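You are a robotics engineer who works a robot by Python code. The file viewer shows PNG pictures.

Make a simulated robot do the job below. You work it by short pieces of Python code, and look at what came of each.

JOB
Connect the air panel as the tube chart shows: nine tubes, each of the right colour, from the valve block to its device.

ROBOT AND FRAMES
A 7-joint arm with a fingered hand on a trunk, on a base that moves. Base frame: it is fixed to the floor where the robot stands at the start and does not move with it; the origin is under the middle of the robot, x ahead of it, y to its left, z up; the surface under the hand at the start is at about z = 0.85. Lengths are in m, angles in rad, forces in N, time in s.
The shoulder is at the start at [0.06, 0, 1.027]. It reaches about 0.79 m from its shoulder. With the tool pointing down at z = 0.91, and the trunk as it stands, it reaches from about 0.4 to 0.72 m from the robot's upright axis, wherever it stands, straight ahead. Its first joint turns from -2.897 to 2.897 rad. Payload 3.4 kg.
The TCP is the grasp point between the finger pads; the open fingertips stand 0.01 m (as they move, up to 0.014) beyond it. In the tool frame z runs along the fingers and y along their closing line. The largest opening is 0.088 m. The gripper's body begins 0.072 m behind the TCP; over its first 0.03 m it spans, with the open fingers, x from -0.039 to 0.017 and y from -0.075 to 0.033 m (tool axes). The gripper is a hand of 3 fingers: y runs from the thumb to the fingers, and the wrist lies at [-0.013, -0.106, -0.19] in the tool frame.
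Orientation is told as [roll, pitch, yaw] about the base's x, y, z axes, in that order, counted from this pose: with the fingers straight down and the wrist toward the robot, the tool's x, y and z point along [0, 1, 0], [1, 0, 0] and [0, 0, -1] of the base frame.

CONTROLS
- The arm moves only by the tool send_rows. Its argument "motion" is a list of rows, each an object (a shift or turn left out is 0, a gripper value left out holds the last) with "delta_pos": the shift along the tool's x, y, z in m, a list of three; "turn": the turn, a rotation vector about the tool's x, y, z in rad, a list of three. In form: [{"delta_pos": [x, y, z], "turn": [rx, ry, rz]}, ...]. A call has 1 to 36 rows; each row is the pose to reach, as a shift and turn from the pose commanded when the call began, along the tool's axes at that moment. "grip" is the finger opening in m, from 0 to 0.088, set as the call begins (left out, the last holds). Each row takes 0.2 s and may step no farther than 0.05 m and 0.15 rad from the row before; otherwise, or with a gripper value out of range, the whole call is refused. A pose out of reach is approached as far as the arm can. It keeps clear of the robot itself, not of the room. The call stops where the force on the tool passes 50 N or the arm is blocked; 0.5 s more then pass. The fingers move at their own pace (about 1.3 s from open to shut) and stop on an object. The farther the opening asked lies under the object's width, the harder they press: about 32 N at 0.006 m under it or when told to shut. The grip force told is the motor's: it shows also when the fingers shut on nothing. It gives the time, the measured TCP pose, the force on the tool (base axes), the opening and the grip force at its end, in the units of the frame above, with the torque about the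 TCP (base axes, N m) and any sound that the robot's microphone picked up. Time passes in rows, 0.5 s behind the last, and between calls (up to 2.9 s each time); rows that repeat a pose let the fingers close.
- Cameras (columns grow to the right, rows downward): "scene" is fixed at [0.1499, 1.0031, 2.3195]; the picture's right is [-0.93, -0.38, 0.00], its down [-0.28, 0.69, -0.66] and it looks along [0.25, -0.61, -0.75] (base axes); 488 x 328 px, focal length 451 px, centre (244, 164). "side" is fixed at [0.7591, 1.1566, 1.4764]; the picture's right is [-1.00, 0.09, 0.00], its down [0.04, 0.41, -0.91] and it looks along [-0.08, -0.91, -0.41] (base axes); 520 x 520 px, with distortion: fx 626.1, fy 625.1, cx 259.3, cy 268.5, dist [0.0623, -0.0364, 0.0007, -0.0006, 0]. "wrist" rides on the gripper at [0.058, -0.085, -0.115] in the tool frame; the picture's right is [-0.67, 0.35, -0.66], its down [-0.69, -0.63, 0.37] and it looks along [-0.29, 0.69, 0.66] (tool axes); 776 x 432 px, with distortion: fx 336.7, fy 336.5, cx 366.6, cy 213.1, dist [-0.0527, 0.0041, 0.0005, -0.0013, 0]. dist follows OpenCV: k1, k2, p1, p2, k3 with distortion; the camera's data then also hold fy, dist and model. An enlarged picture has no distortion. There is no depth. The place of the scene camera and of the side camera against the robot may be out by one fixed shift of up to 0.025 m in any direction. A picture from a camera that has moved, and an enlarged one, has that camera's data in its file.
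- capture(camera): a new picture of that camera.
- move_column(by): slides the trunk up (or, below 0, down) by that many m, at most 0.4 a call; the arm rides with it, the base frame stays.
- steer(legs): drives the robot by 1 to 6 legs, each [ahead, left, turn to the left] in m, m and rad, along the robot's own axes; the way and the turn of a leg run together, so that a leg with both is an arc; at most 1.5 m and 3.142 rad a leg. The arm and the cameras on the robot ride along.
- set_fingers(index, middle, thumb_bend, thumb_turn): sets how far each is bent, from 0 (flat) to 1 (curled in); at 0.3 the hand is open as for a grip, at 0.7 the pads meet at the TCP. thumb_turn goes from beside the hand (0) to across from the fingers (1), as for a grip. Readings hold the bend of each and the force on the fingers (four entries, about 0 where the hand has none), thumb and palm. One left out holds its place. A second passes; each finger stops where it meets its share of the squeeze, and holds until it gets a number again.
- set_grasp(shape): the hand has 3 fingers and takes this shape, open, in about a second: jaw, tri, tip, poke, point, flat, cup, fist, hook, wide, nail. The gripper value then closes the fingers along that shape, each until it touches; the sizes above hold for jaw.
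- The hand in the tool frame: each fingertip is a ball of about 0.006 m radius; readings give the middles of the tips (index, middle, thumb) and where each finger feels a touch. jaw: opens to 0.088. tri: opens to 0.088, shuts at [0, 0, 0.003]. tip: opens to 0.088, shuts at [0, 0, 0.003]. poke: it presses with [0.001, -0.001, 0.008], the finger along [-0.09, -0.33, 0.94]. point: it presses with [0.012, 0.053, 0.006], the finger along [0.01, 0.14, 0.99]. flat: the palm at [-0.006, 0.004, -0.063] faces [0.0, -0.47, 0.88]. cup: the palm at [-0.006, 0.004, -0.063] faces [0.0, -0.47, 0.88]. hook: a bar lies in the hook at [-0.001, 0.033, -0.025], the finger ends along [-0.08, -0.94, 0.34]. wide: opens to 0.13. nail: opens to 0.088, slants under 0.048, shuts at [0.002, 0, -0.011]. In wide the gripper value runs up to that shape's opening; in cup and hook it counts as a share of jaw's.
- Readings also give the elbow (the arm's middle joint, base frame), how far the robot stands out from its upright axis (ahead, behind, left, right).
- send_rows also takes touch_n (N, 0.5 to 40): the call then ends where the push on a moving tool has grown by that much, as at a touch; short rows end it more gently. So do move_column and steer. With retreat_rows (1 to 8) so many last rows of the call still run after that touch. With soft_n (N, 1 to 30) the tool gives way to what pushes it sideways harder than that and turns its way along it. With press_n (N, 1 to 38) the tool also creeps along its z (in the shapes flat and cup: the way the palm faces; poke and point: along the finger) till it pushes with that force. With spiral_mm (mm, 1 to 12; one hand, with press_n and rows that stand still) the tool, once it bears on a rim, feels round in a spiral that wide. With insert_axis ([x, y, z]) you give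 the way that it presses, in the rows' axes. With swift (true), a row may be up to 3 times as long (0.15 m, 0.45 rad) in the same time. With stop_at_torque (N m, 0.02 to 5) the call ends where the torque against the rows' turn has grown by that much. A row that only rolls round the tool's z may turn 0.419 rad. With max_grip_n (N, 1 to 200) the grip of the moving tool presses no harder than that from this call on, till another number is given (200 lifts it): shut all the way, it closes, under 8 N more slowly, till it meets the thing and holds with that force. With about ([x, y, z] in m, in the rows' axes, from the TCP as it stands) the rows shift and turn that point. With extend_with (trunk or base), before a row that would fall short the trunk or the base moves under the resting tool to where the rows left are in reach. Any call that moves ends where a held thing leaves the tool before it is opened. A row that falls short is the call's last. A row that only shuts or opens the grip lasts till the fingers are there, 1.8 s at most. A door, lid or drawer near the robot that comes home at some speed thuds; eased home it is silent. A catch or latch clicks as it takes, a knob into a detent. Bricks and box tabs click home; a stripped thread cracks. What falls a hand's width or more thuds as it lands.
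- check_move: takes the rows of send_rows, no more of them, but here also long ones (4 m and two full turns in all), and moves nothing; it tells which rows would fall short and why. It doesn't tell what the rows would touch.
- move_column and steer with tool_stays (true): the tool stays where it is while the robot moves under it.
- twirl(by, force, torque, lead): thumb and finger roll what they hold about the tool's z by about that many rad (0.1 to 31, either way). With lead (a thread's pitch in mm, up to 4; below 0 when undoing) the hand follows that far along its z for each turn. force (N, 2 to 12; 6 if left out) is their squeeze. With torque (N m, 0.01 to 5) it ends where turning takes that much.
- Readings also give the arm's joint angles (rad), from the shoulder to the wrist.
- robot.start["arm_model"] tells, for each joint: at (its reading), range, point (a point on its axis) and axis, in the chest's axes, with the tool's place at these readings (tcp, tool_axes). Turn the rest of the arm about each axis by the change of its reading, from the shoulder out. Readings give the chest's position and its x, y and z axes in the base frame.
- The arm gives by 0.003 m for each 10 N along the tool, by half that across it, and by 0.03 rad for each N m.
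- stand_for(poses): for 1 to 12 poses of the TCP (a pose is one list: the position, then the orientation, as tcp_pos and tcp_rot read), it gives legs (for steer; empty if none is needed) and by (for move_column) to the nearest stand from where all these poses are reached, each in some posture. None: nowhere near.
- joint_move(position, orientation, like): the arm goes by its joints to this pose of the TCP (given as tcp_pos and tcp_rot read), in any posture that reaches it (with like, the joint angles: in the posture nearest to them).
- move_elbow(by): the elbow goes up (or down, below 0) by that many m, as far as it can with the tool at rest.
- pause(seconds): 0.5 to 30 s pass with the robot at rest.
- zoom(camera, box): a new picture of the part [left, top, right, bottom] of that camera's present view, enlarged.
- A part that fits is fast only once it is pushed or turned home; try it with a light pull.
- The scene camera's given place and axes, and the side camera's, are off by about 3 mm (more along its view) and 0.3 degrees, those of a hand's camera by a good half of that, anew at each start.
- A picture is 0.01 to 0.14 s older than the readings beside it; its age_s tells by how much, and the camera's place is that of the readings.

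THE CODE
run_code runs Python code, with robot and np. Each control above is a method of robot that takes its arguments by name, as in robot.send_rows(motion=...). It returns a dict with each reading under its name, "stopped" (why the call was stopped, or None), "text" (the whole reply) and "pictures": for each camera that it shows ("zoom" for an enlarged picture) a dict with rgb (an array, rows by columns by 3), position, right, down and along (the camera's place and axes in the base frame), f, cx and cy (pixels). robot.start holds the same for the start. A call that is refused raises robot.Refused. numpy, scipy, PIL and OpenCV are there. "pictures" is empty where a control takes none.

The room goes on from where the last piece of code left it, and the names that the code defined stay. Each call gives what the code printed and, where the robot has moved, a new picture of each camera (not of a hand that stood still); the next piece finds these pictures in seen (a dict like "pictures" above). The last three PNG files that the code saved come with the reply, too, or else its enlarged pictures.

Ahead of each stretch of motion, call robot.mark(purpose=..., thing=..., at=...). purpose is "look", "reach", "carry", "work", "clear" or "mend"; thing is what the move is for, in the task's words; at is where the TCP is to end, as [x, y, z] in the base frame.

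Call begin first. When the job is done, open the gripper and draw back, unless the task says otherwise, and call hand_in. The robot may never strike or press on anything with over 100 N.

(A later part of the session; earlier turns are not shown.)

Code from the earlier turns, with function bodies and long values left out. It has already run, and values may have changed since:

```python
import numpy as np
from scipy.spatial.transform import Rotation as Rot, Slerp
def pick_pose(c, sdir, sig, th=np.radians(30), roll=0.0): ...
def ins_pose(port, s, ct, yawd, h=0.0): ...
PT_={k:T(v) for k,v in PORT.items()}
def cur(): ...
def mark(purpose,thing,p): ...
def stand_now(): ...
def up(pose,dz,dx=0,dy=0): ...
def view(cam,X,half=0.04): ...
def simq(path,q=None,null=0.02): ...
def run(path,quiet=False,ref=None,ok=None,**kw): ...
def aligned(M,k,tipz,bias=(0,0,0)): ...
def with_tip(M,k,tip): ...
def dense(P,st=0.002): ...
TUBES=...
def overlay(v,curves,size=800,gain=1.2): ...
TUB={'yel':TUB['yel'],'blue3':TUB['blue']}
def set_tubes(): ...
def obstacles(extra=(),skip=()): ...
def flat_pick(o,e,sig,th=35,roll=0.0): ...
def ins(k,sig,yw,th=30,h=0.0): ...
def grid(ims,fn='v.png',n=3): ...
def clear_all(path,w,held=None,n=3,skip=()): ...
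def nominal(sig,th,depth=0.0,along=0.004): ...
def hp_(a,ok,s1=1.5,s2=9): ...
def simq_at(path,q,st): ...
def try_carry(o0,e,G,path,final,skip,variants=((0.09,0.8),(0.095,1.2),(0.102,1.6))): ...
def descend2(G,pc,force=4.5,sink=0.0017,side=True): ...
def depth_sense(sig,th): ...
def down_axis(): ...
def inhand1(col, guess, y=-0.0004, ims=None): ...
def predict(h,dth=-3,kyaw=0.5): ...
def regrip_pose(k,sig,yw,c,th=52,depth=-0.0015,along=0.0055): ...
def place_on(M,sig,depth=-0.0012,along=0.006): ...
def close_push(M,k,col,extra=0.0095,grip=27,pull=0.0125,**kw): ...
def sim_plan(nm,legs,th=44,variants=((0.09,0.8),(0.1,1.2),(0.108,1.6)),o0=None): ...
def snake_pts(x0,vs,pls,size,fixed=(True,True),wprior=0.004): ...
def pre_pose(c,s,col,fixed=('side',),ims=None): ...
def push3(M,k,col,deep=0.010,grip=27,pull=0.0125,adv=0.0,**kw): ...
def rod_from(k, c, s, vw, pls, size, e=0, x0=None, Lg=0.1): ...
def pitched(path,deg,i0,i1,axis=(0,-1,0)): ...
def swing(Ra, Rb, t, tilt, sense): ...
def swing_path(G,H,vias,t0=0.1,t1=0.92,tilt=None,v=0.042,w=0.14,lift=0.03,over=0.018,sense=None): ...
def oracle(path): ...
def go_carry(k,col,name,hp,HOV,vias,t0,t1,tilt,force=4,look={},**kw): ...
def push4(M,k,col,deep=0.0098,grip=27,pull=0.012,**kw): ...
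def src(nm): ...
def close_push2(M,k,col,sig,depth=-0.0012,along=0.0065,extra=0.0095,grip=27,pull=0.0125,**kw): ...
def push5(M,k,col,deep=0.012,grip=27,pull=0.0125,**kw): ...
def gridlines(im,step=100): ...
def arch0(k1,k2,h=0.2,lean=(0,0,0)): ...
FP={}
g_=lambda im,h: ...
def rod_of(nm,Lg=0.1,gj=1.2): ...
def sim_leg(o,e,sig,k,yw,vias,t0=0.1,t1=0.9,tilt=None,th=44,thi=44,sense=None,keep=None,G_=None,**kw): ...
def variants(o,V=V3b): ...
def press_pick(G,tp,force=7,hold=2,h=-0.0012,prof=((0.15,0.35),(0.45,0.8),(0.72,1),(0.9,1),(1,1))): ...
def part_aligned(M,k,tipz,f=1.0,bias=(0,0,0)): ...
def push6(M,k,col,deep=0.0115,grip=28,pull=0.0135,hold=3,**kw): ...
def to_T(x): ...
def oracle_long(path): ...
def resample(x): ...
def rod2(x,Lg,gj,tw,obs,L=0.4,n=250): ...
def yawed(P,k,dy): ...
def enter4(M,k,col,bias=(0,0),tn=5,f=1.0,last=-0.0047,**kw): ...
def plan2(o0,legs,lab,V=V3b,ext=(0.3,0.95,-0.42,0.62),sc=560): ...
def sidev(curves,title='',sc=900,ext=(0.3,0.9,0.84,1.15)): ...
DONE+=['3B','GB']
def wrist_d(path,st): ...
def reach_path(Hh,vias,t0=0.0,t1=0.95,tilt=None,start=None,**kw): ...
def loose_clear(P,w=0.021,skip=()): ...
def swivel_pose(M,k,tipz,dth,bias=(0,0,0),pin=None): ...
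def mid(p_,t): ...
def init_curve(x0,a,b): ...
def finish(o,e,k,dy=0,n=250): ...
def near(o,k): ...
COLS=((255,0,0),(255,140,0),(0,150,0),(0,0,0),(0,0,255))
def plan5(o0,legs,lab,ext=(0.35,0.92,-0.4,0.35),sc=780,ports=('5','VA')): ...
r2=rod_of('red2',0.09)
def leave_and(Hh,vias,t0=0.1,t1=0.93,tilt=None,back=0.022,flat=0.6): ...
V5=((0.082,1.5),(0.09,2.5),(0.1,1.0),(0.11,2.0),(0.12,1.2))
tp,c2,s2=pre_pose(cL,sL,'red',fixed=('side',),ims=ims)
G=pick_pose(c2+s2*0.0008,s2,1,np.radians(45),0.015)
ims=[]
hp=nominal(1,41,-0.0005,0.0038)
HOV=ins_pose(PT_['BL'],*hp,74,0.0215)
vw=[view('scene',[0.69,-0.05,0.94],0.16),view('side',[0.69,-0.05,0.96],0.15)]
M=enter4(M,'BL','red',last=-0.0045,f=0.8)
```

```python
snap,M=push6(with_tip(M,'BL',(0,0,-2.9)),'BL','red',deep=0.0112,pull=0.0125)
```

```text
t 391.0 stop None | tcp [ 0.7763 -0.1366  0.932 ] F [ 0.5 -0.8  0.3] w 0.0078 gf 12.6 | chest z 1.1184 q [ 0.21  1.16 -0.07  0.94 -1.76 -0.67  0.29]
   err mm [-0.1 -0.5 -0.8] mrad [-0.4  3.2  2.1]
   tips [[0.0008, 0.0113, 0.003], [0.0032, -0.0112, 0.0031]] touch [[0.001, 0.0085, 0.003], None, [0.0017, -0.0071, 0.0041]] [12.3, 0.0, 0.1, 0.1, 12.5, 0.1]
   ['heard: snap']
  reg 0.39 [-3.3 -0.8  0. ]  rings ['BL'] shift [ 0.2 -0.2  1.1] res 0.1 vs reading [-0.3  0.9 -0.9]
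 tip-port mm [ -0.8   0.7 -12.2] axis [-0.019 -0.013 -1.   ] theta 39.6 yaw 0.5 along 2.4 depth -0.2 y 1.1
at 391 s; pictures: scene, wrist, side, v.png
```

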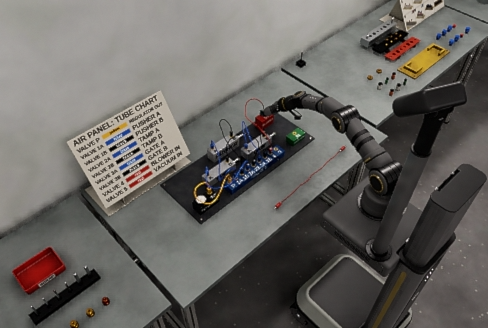

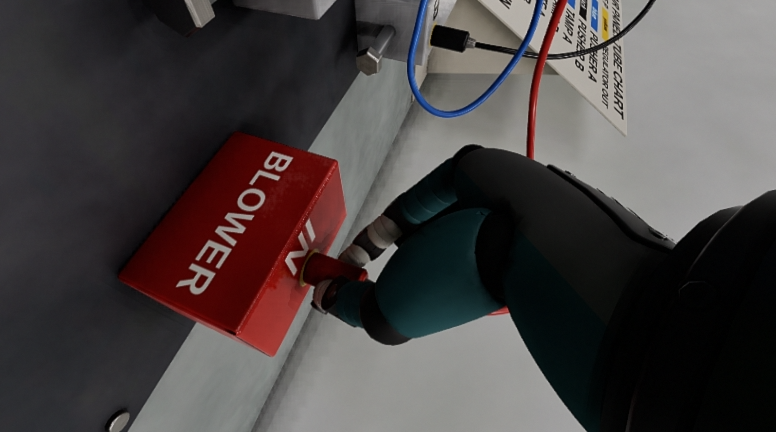

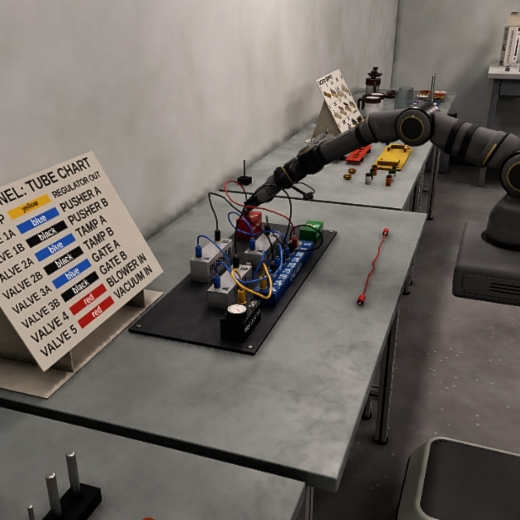

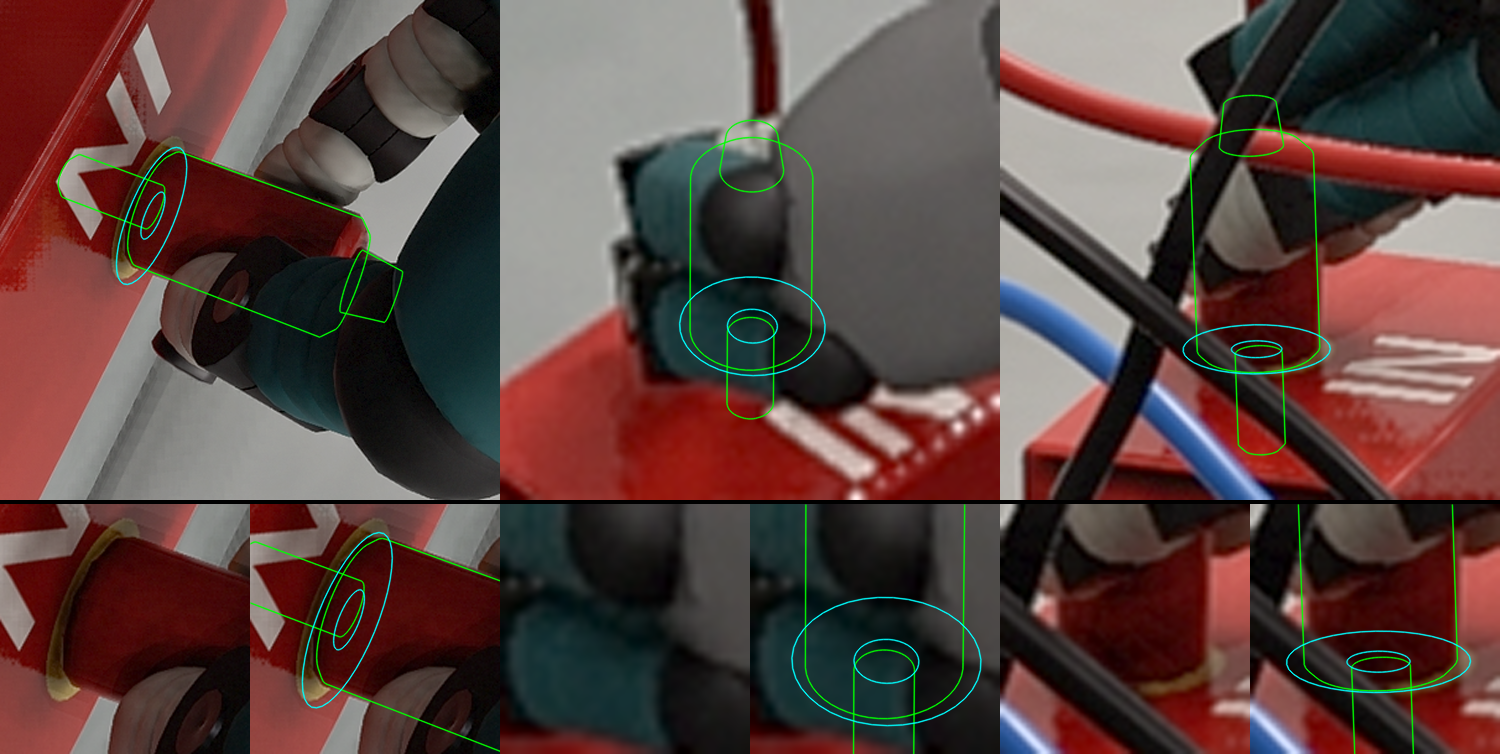

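```python
DONE.append('BL')
pls=[[(478,605),(476,555),(460,505),(425,450),(385,400),(340,355),(290,318),(240,285),(210,250),(197,190),(197,120),(212,70),(250,40),(300,31),(350,45),(383,80),(394,125)],
     [(592,562),(588,510),(572,462),(540,425),(490,400),(430,375),(370,360),(300,352),(240,342),(190,322),(145,280),(115,225),(108,185),(122,157),(155,147),(195,158),(228,190),(248,240)]]
x0=np.array([PT_['4']+[0,0,0.032],(0.605,-0.003,0.96),(0.65,-0.01,0.985),(0.72,-0.01,1.0),(0.78,-0.02,1.02),(0.81,-0.06,1.04),(0.80,-0.11,1.03),(0.782,-0.135,0.99),(0.781,-0.135,0.97)])
x=snake_pts(init_curve(x0,PT_['4'],np.array([0.782,-0.135,0.937])),vw,pls,800); x[:,2]-=np.interp(np.arange(29),[0,6,20,28],[0,0,0.02,0.023]); x[-1]=PT_['BL']; x[-2]=PT_['BL']+[0,0,0.032]; TUB['red1']=x; set_tubes(); print(x[::3].round(3))
vw=[view('scene',[0.69,-0.05,0.94],0.16),view('side',[0.69,-0.05,0.96],0.15)]
grid([overlay(v,[(x,(0,255,0))],600,gain=1.4) for v in vw],n=2)
p,R=cur(); st=stand_now(); c,s=FP['red2R']
G=pick_pose(c,s,-1,np.radians(45),0.018); PRE=(G[0]-G[1][:,2]*0.004+[0,0,0.029],G[1]); print('angle',np.degrees(Rot.from_matrix(G[1]@R.T).magnitude()),wrist_d([G,PRE],st))
H=ins('5',-1,-3,40,0.02)
for tilt in (None,50):
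    path1=leave_and(PRE,[(0.66,-0.19,0.975),(0.47,-0.275,0.95)],0.1,0.9,tilt); print(tilt,len(path1),wrist_d(path1,st).min().round(3),clear_all(path1[2:],0.021),clear_all(path1[5:],0.021)[0],oracle(path1+[G]))
    Q=simq(path1+[G]); print(Q[::4].round(2),Q[-1].round(2))
    for tilt3 in (None,47):
        p3=swing_path(G,H,[(0.46,-0.25,0.94),(0.56,-0.11,0.975)],0.15,0.9,tilt3); print('    ',tilt3,len(p3),wrist_d(p3,st).min().round(3),oracle_long(path1+[G]+p3+[up(H,-0.035)]),clear_all(p3[1:]+[up(H,-0.028)],0.009))
```

```text
length 0.401
[[ 0.601 -0.003  0.893]
 [ 0.607 -0.004  0.955]
 [ 0.642 -0.009  0.98 ]
 [ 0.688 -0.016  0.982]
 [ 0.735 -0.014  0.98 ]
 [ 0.777 -0.021  0.989]
 [ 0.806 -0.048  1.009]
 [ 0.809 -0.09   1.015]
 [ 0.791 -0.125  0.993]
 [ 0.778 -0.136  0.946]]
angle 71.16082101353939 [0.2536 0.2394]
None 15 0.239 ([('plugBL', 11, 'tip', 0), ('blow', 27, 'tip', 0), ('table', 33, 'tip', 12)], ('tube', 'red1', 16.6, 'tip', 0)) [('table', 33, 'tip', 9), ('vac', 63, 'tip', 3), ('plate', 94, 'tip', 4)] every row is in reach
[[ 0.21  1.14 -0.06  0.96 -1.76 -0.67  0.29  0.  ]
 [ 0.37  0.71  0.05  1.62 -1.44 -0.54 -0.1   0.  ]
 [ 0.24  0.41 -0.13  2.18 -0.37 -0.47 -0.77  0.  ]
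 [ 0.09  0.37 -0.29  2.51  0.3  -0.69 -0.98  0.  ]] [ 0.16  0.63 -0.23  2.48  0.23 -0.91 -0.86  0.  ]
     None 16 0.246 every row is in reach ([('valve', 3, 'tip', 15), ('plug4', 21, 'tip', 15), ('gate', 28, 'middle', 15)], ('tube', 'red1', 27.3, 'tip', 14))
     47 17 0.246 every row is in reach ([('valve', 3, 'tip', 16), ('plug4', 21, 'tip', 16), ('gate', 28, 'middle', 16)], ('tube', 'red1', 27.3, 'tip', 15))
50 15 0.239 ([('plugBL', 11, 'tip', 0), ('blow', 27, 'tip', 0), ('table', 33, 'tip', 12)], ('tube', 'red1', 16.6, 'tip', 0)) [('table', 33, 'tip', 9), ('vac', 63, 'tip', 3), ('plate', 94, 'tip', 4)] every row is in reach
[[ 0.21  1.14 -0.06  0.96 -1.76 -0.67  0.29  0.  ]
 [ 0.35  0.71  0.03  1.61 -1.48 -0.53 -0.06  0.  ]
 [ 0.21  0.41 -0.15  2.17 -0.39 -0.45 -0.74  0.  ]
 [ 0.05  0.38 -0.33  2.51  0.29 -0.69 -0.97  0.  ]] [ 0.13  0.64 -0.26  2.48  0.23 -0.91 -0.84  0.  ]
     None 16 0.246 every row is in reach ([('valve', 3, 'tip', 15), ('plug4', 21, 'tip', 15), ('gate', 28, 'middle', 15)], ('tube', 'red1', 27.3, 'tip', 14))
     47 17 0.246 every row is in reach ([('valve', 3, 'tip', 16), ('plug4', 21, 'tip', 16), ('gate', 28, 'middle', 16)], ('tube', 'red1', 27.3, 'tip', 15))
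at 391 s; pictures: scene, wrist, side, v.png
```

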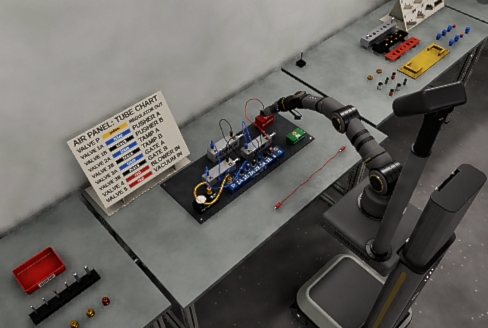

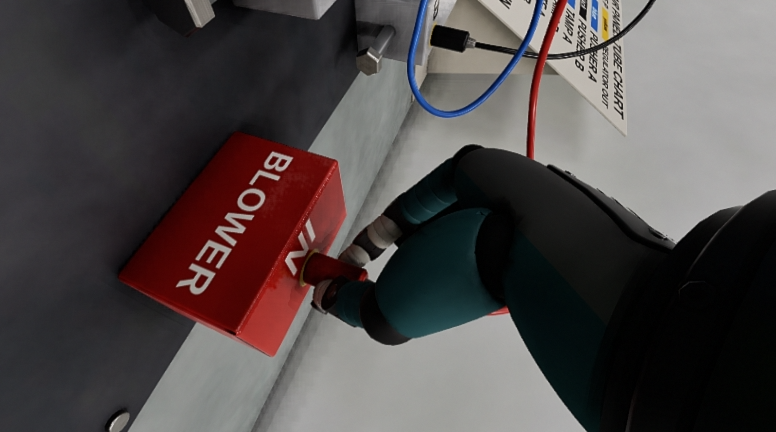

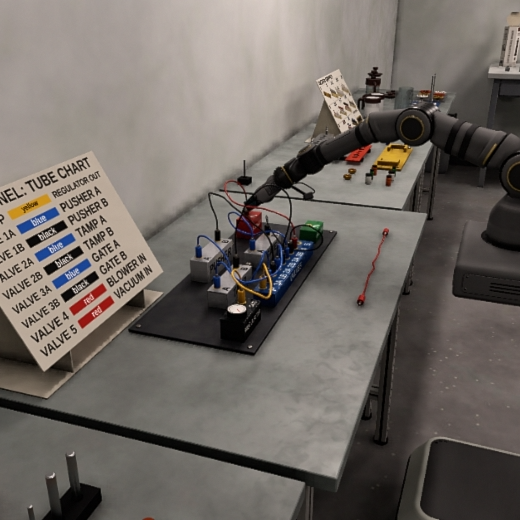

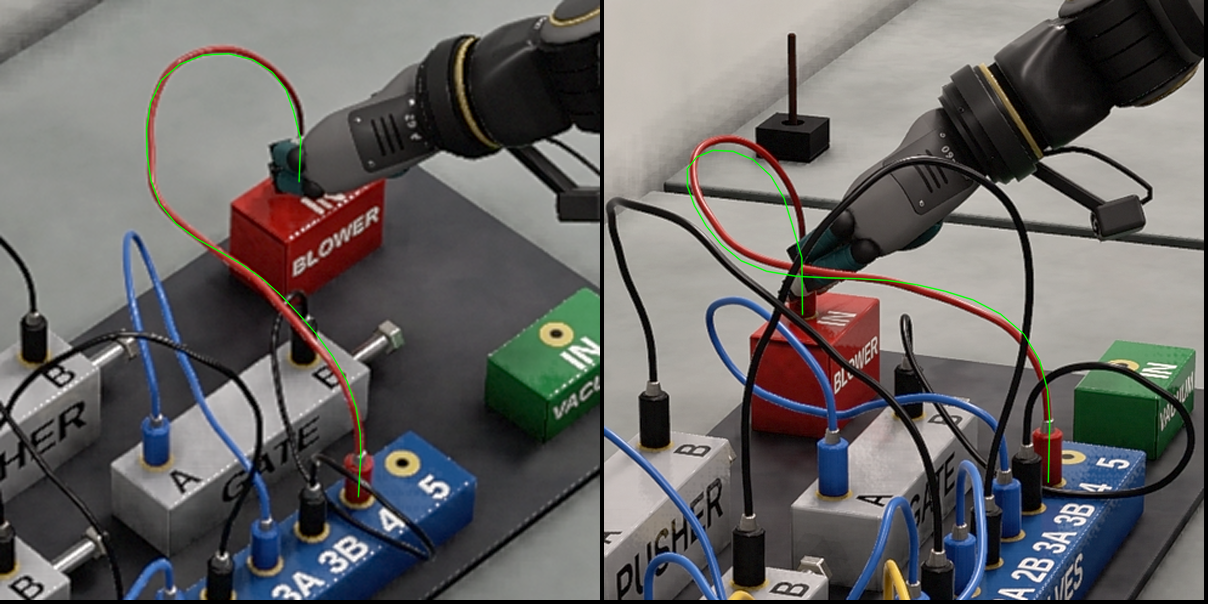

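```python
G=pick_pose(c,s,-1,np.radians(44),0.018); PRE=(G[0]+[0.002,0,0.029],G[1])
path1=leave_and(PRE,[(0.66,-0.19,0.975),(0.48,-0.28,0.945)],0.1,0.9,None); t_=oracle(path1+[G]); print(t_,wrist_d(path1,st).min()); assert t_.startswith('every')
mark('reach','right end of the last red tube',G[0])
r=run(path1,grip=0.021)
ims=[]; tp,c2,s2=pre_pose(*FP['red2R'],'red',fixed=(),ims=ims); grid(ims,n=2)
```

```text
every row is in reach 0.2436699513261142
t 394.5 stop None | tcp [ 0.4174 -0.2702  0.8892] F [ 0.7  0.3 -0.6] w 0.0187 gf 0.0 | chest z 1.119 q [ 0.08  0.5  -0.32  2.53  0.22 -0.8  -0.86]
   err mm [-1.9  3.3 -0.4] mrad [-1.1  2.9 -0.5]
plug [ 0.4169 -0.2791  0.8585] [ 0.0552 -0.9985 -0.0023] hand shift [0.1 0.7 0.8] plug shift [-0.3  0.1]
at 394 s; pictures: scene, wrist, side, v.png
```

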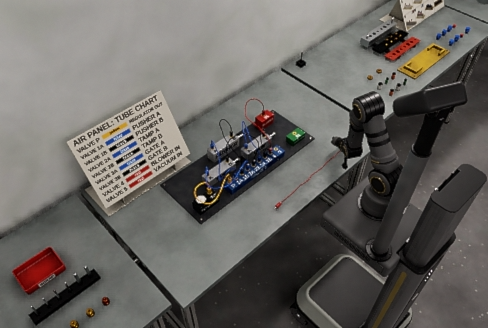

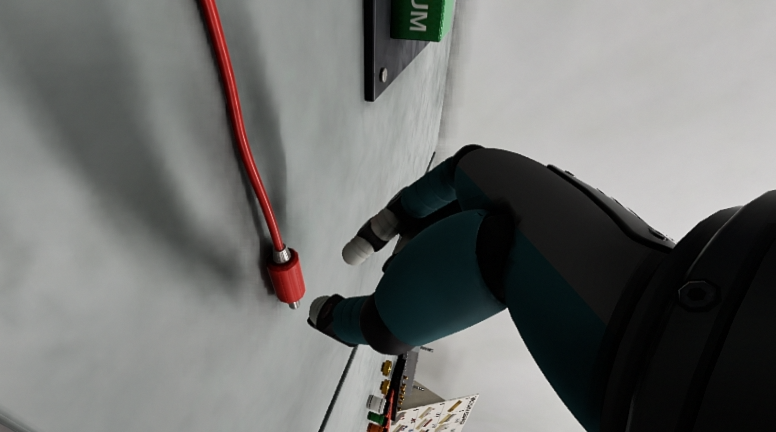

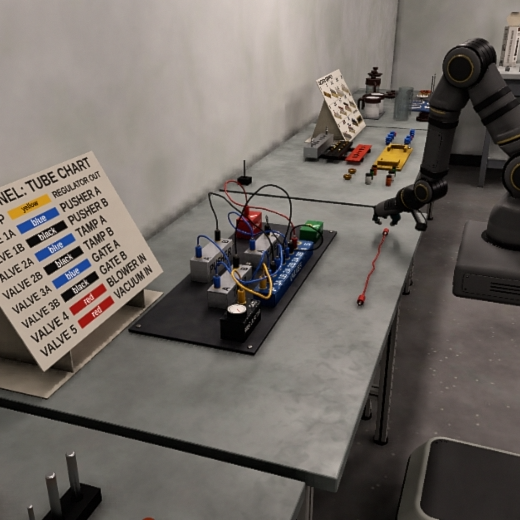

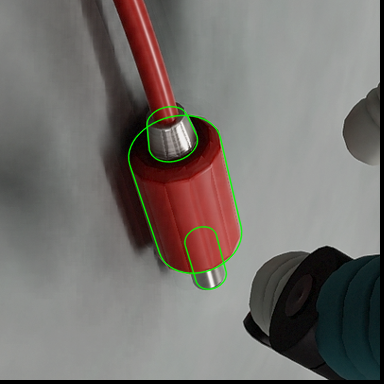

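```python
G=pick_pose(c2-s2*0.0012,s2,-1,np.radians(45),0.018)
press_pick(G,tp)
ims=[]; hg=inhand1('red',nominal(-1,45,-0.001,0.006),y=0.0003,ims=ims); grid(ims,n=1)
Gn=cur(); hp=nominal(-1,40,-0.001,0.005); HOV=ins_pose(PT_['5'],*hp,-5,0.0225); vias=[(0.465,-0.25,0.94),(0.56,-0.11,0.975)]
p=swing_path(up(Gn,0.002),HOV,vias,0.15,0.9,47); print(len(p),wrist_d(p,stand_now()).min(),oracle(p))
for q,col in zip(variants(r2,V5),COLS):
    q.obs=obstacles(); keep=[]; q.carry(1,[Gn]+p+[up(HOV,-0.02)],settle=160,keep=keep)
    gap=min(np.linalg.norm(dense(x_[1:-3],0.004)[:,None]-TUBES['blk2'][None],axis=2).min() for x_ in keep+[q.x]); G2=flat_pick(q,0,1,45); print('   free',q.plug(0)[0].round(3),q.plug(0)[1].round(2),'xmin',q.x[:,0].min().round(3),'gap to coil',round(gap*1e3),'wrist',wrist_d([G2,up(G2,0.03)],stand_now()).round(3))
```

```text
t 396.0 stop None | tcp [ 0.4181 -0.2734  0.8594] F [ 0.2 -0.1  1. ] w 0.0187 gf 0.1 | chest z 1.1191 q [ 0.09  0.65 -0.29  2.48  0.23 -0.9  -0.81]
   err mm [ 1.1 -1.2 -0.4] mrad [2.8 4.2 1.6]
   tips [[0.0002, 0.0165, 0.0041], [-0.0006, -0.017, 0.0029]] touch [None, None, [0.0016, -0.0201, 0.0108]] [0.0, 0.0, 0.0, 0.0, 0.8, 0.0]
t 396.9 stop None | tcp [ 0.4202 -0.2727  0.8584] F [ 1.3 -0.5  6.3] w 0.008 gf 6.4 | chest z 1.1191 q [ 0.09  0.66 -0.29  2.47  0.23 -0.91 -0.81]
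   err mm [2.1 0.7 1.4] mrad [ -2.4 -10.2   1.9]
   tips [[-0.0002, 0.0124, 0.0042], [-0.001, -0.0109, 0.0016]] touch [[0.0, 0.0112, 0.0075], None, [0.0003, -0.0066, 0.0031]] [11.5, 0.0, 0.0, 0.1, 5.7, 0.0]
in hand: theta 45.7 yaw -0.2 along 6.4 depth -0.7 raw y -0.2 rawdepth -0.9
17 0.24763642527056007 every row is in reach
   free [0.402 0.159 0.857] [0.06 1.   0.04] xmin 0.4 gap to coil 76 wrist [0.243 0.228]
   free [0.402 0.159 0.857] [0.04 1.   0.05] xmin 0.401 gap to coil 76 wrist [0.245 0.23 ]
   free [0.401 0.16  0.857] [0.03 1.   0.06] xmin 0.4 gap to coil 75 wrist [0.245 0.23 ]
   free [0.402 0.162 0.857] [0.02 1.   0.05] xmin 0.402 gap to coil 75 wrist [0.248 0.233]
   free [0.401 0.17  0.857] [0.02 1.   0.02] xmin 0.401 gap to coil 74 wrist [0.249 0.234]
at 397 s; pictures: scene, wrist, side, v.png
```

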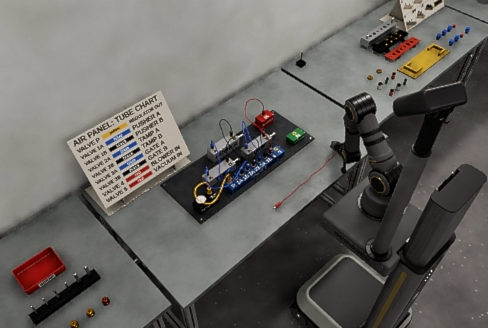

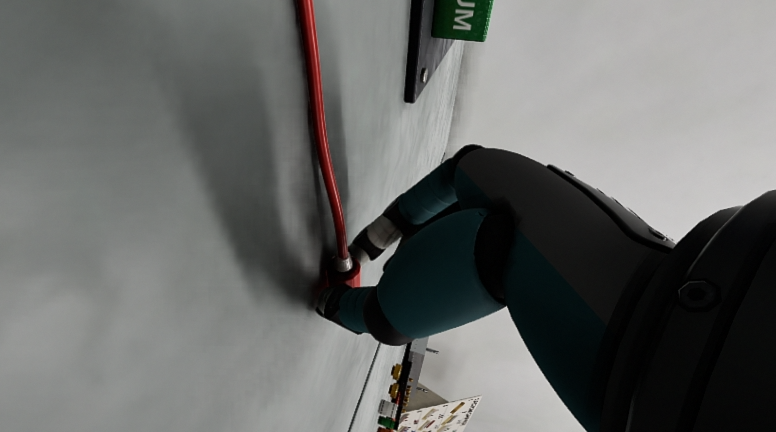

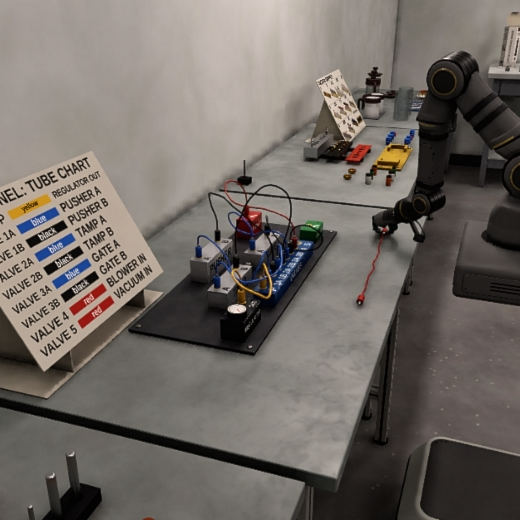

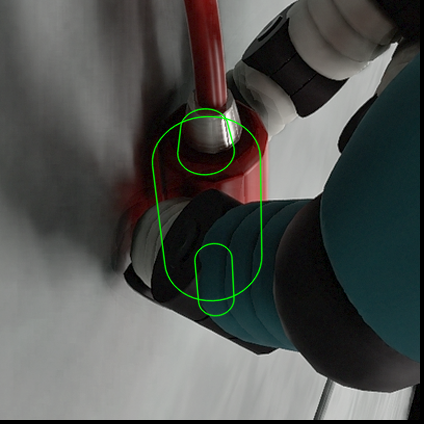

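```python
for vias,t0,lf in (([(0.46,-0.2,0.91),(0.555,-0.09,0.965)],0.3,0.02),([(0.465,-0.17,0.90),(0.545,-0.08,0.96)],0.35,0.02),([(0.47,-0.15,0.90),(0.55,-0.07,0.965)],0.3,0.02)):
    p=swing_path(up(Gn,0.002),HOV,vias,t0,0.93,None,lift=lf); print(len(p),wrist_d(p,stand_now()).min().round(3),oracle(p+[up(HOV,-0.035)]),clear_all(p[2:],0.009,hp))
    for q,col in zip(variants(r2,V5),COLS):
        q.obs=obstacles(); q.carry(1,[Gn]+p+[up(HOV,-0.02)],settle=160); G2=flat_pick(q,0,1,45); print('   free',q.plug(0)[0].round(3),q.plug(0)[1].round(2),'xmin',q.x[:,0].min().round(3),'wrist',wrist_d([G2,up(G2,0.03)],stand_now()).round(3))
```

```text
17 0.247 every row is in reach ([('valve', 12, 'tip', 14), ('plug4', 18, 'tip', 14), ('table', 47, 'tip', 0)], ('tube', 'red1', 26.0, 'tip', 14))
   free [0.4   0.177 0.857] [0.29 0.96 0.04] xmin 0.384 wrist [0.24  0.224]
   free [0.397 0.187 0.857] [0.05 1.   0.05] xmin 0.395 wrist [0.25  0.235]
   free [0.396 0.195 0.857] [-0.02  1.    0.06] xmin 0.396 wrist [0.257 0.243]
   free [0.398 0.206 0.857] [-0.09  1.    0.04] xmin 0.396 wrist [0.268 0.255]
   free [0.396 0.226 0.857] [-0.91  0.42  0.01] xmin 0.384 wrist [0.43  0.422]
17 0.247 every row is in reach ([('valve', 12, 'tip', 14), ('plug4', 18, 'tip', 14), ('table', 34, 'tip', 0)], ('tube', 'red1', 26.0, 'tip', 14))
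   free [0.397 0.186 0.857] [0.2  0.98 0.04] xmin 0.387 wrist [0.243 0.228]
   free [0.395 0.197 0.857] [0.03 1.   0.05] xmin 0.394 wrist [0.254 0.239]
   free [0.393 0.207 0.857] [-0.07  1.    0.06] xmin 0.392 wrist [0.264 0.25 ]
   free [0.397 0.224 0.857] [-0.16  0.99  0.04] xmin 0.395 wrist [0.282 0.269]
   free [0.392 0.246 0.857] [-0.8   0.6   0.01] xmin 0.382 wrist [0.397 0.387]
17 0.246 every row is in reach ([('valve', 12, 'tip', 14), ('plug4', 18, 'tip', 14), ('table', 32, 'tip', 0)], ('tube', 'red1', 26.0, 'tip', 14))
   free [0.397 0.188 0.857] [0.2  0.98 0.04] xmin 0.388 wrist [0.244 0.229]
   free [0.394 0.2   0.857] [0.01 1.   0.05] xmin 0.393 wrist [0.255 0.241]
   free [0.393 0.21  0.857] [-0.07  1.    0.06] xmin 0.392 wrist [0.265 0.251]
   free [0.396 0.231 0.857] [-0.2   0.98  0.04] xmin 0.394 wrist [0.288 0.275]
   free [0.39  0.252 0.858] [-0.67  0.74 -0.04] xmin 0.381 wrist [0.365 0.356]
at 397 s; pictures: scene, wrist, side
```

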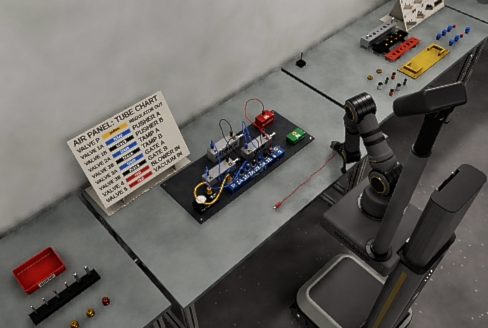

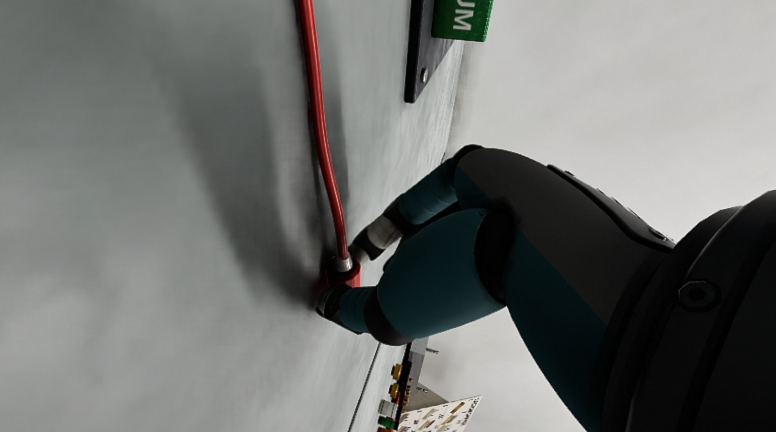

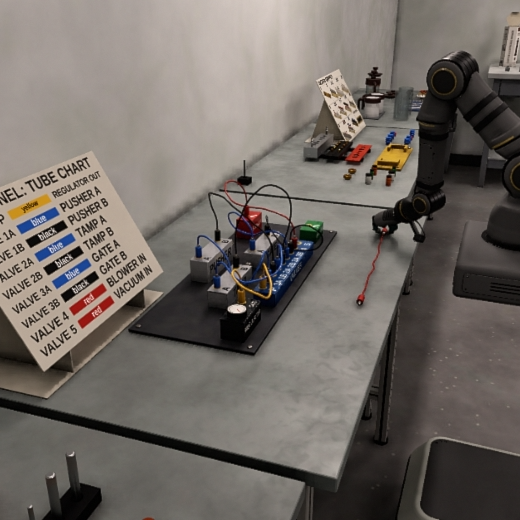

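```python
vias=[(0.465,-0.175,0.905),(0.55,-0.08,0.962)]
p=swing_path(up(Gn,0.002),HOV,vias,0.33,0.93,None,lift=0.02); print(simq(p)[::2].round(2))
p_=swing_path(up(Gn,0.002),HOV,vias,0.33,0.93,44,lift=0.02); print(simq(p_)[::2].round(2),wrist_d(p_,stand_now()).min(),oracle(p_+[up(HOV,-0.035)]))
```

```text
[[ 0.07  0.56 -0.3   2.51  0.25 -0.85 -0.85  0.  ]
 [-0.15  0.47 -0.22  2.49  0.66 -0.77 -1.06  0.  ]
 [-0.13  0.34 -0.17  2.42  0.73 -0.51 -1.05  0.  ]
 [ 0.07  0.28 -0.05  2.34  0.52 -0.23 -0.79  0.  ]
 [ 0.71  0.33  0.53  2.24  0.07 -0.06 -0.34  0.  ]
 [ 1.14  0.55  0.96  2.14 -0.01  0.06 -0.28  0.  ]
 [ 1.25  0.81  1.09  2.03  0.02  0.15 -0.31  0.  ]
 [ 1.22  1.11  1.13  1.88  0.06  0.21 -0.35  0.  ]
 [ 1.16  1.23  1.11  1.8   0.06  0.2  -0.38  0.  ]]
[[ 0.08  0.57 -0.3   2.5   0.25 -0.86 -0.85  0.  ]
 [-0.14  0.47 -0.22  2.49  0.65 -0.77 -1.05  0.  ]
 [-0.11  0.38 -0.14  2.49  0.57 -0.72 -0.87  0.  ]
 [ 0.04  0.31 -0.06  2.47  0.27 -0.6  -0.52  0.  ]
 [ 0.25  0.28  0.07  2.41 -0.14 -0.46 -0.05  0.  ]
 [ 0.52  0.32  0.29  2.31 -0.65 -0.39  0.54  0.  ]
 [ 0.67  0.42  0.41  2.18 -1.15 -0.43  1.13  0.  ]
 [ 0.65  0.58  0.38  2.   -1.48 -0.56  1.57  0.  ]
 [ 0.58  0.75  0.33  1.82 -1.62 -0.67  1.82  0.  ]] 0.2462111336768015 every row is in reach
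at 397 s; pictures: scene, wrist, side
```

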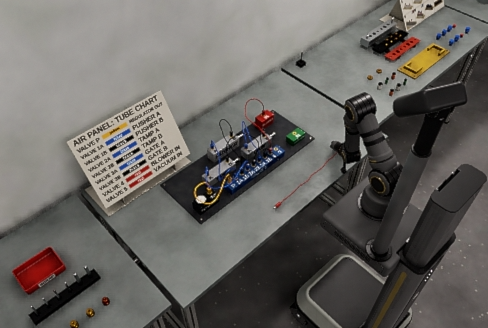

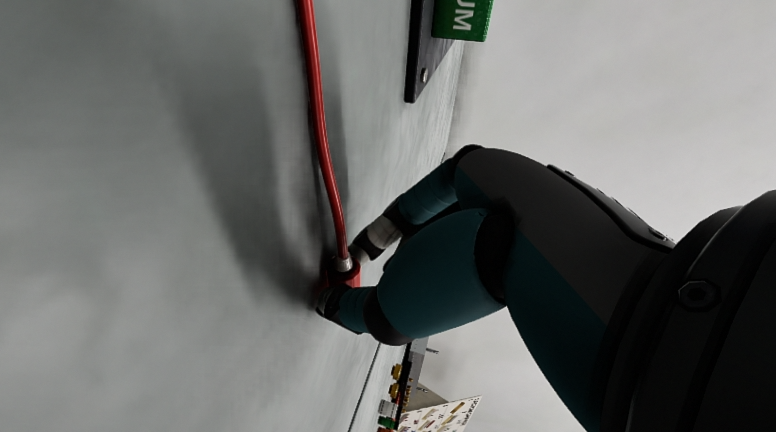

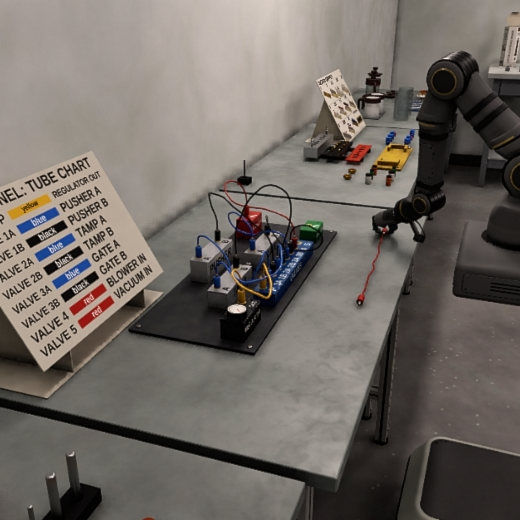

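```python
M=go_carry('5','red','red2',hp,HOV,vias,0.33,0.93,44,force=5.0,lift=0.02)
```

```text
19 ([('valve', 12, 'tip', 15), ('plug4', 18, 'tip', 15), ('table', 38, 'tip', 0)], ('tube', 'red1', 26.0, 'tip', 15)) every row is in reach
t 401.2 stop None | tcp [ 0.6011 -0.041   0.9323] F [-0.  -0.1 -1.2] w 0.0091 gf 3.1 | chest z 1.119 q [ 0.71  0.83  0.49  1.8  -1.7  -0.56  1.81]
   err mm [ 0.2 -2.1 -2.7] mrad [-4.3  4.4 -6. ]
   tips [[0.0012, 0.0116, 0.0027], [-0.0005, -0.0115, 0.0036]] touch [[-0.0004, 0.0079, 0.0029], None, [-0.0003, -0.0069, 0.003]] [3.9, 0.1, 0.0, 0.0, 4.1, 0.1]
   sense -0.2
  reg 0.78 [ 0.1 -0.9  0. ]  rings ['5'] shift [-0.4  0.6  0.6] res 0.1 vs reading [ 0.3  1.  -0.2]
 tip-port mm [ 0.8 -1.5 10.4] axis [ 0.004 -0.013 -1.   ] theta 39.4 yaw 0.7 along 2.0 depth -0.8 y -0.1
at 401 s; pictures: scene, wrist, side, v.png
```

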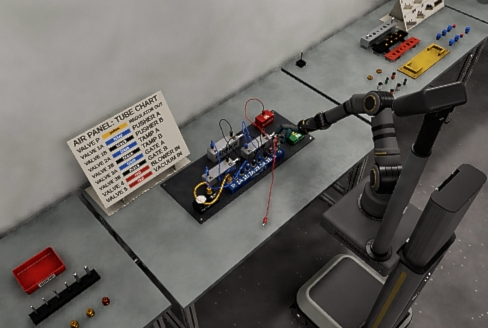

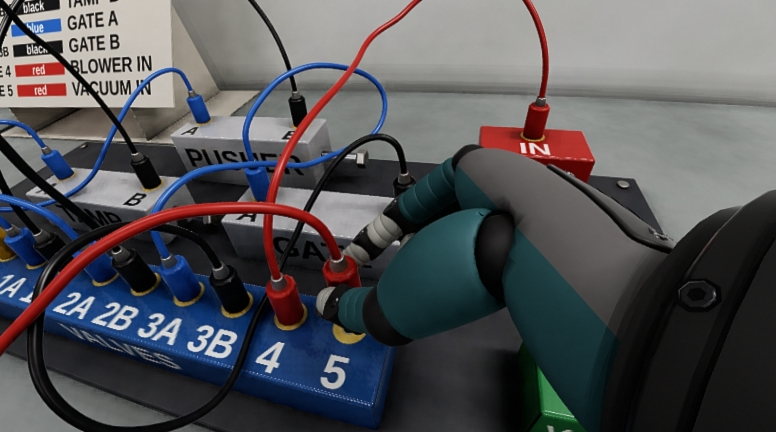

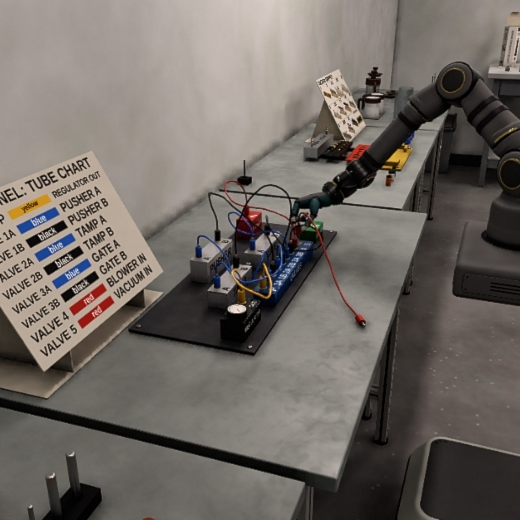

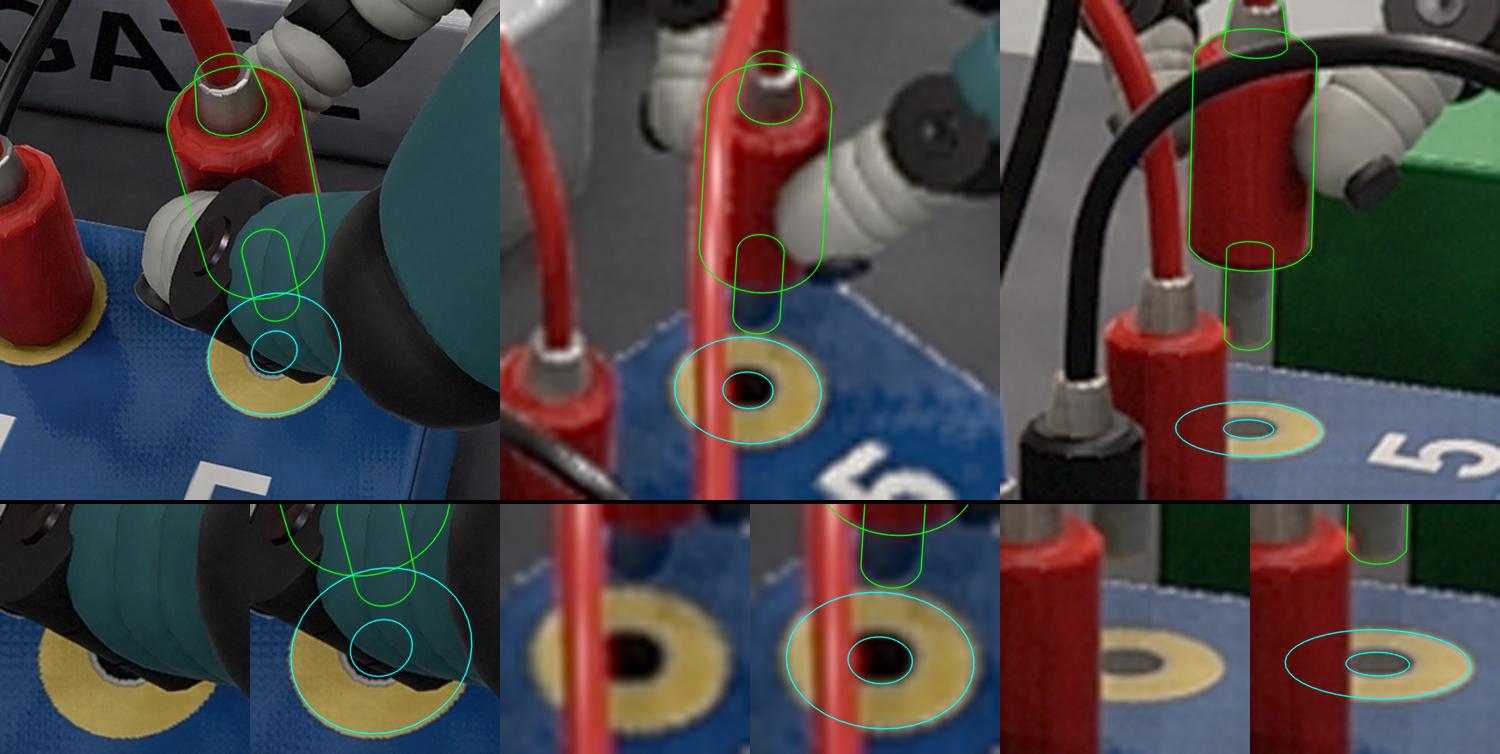

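```python
mark('work','red tube into valve port 5',aligned(M,'5',-0.012)[0])
M=enter4(M,'5','red',bias=(0.25,-0.3),last=-0.0043,f=0.8)
```

```text
t 402.8 stop None | tcp [ 0.6002 -0.0403  0.9181] F [-0.2  0.   2.1] w 0.0095 gf 2.9 | chest z 1.1183 q [ 0.73  0.88  0.51  1.78 -1.7  -0.55  1.77]
   err mm [-0.7 -1.3  0.7] mrad [ 2.4 -4.  -0.1]
   tips [[0.0012, 0.0116, 0.0027], [-0.0006, -0.012, 0.0035]] touch [[0.0006, 0.006, 0.0027], None, [0.0002, -0.0068, 0.0027]] [4.2, 0.1, 0.0, 0.0, 4.3, 0.0]
  reg 0.77 [0.4 0.5 0. ]  rings ['5'] shift [-0.3 -0.5 -0.2] res 0.0 vs reading [0.1 0.9 0.2]
 tip-port mm [ 0.3 -0.3 -2.7] axis [ 0.027  0.024 -0.999] theta 40.9 yaw 1.9 along 1.2 depth -1.2 y -0.1
at 403 s; pictures: scene, wrist, side, v.png
```

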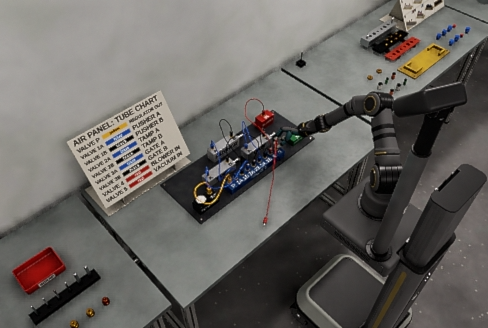

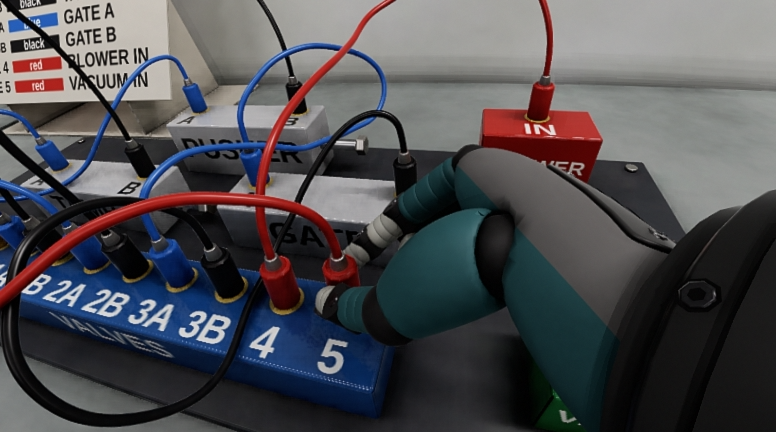

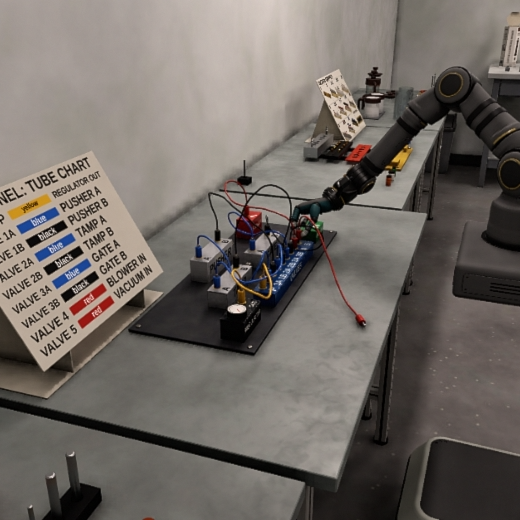

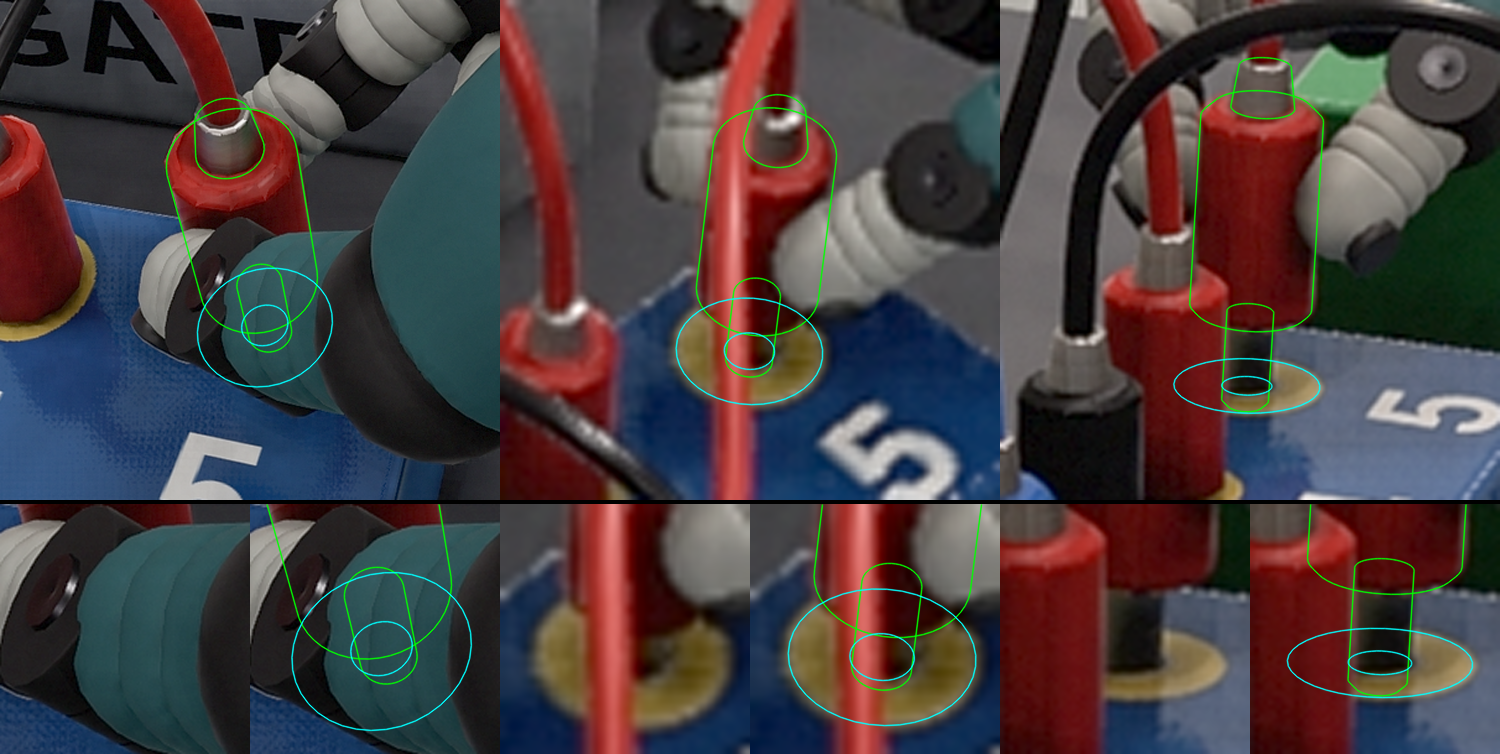

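```python
snap,M=push6(with_tip(M,'5',(0.2,-0.2,-3.0)),'5','red',deep=0.0108,pull=0.0127)
```

```text
t 405.3 stop None | tcp [ 0.6016 -0.0391  0.9087] F [-0.5  0.3 -6.9] w 0.0061 gf 28.3 | chest z 1.118 q [ 0.72  0.91  0.51  1.78 -1.68 -0.55  1.74]
   err mm [ 0.9 -0.4 -2.5] mrad [-4.   0.1  0.5]
   tips [[-0.0007, 0.0099, 0.0035], [0.001, -0.0105, 0.0028]] touch [[0.0, 0.0069, 0.0031], None, [0.0005, -0.0075, 0.0029]] [26.1, 0.0, 0.0, 0.1, 26.3, 0.1]
   ['heard: snap']
  reg 0.78 [-0.7 -0.2  0. ]  rings ['5'] shift [ 0.8  0.2 -0.1] res 0.1 vs reading [-0.9  0.5  0.3]
 tip-port mm [  0.6  -1.3 -12. ] axis [ 0.009 -0.032 -0.999] theta 37.6 yaw 1.3 along 1.3 depth -1.4 y 0.3
at 405 s; pictures: scene, wrist, side, v.png
```

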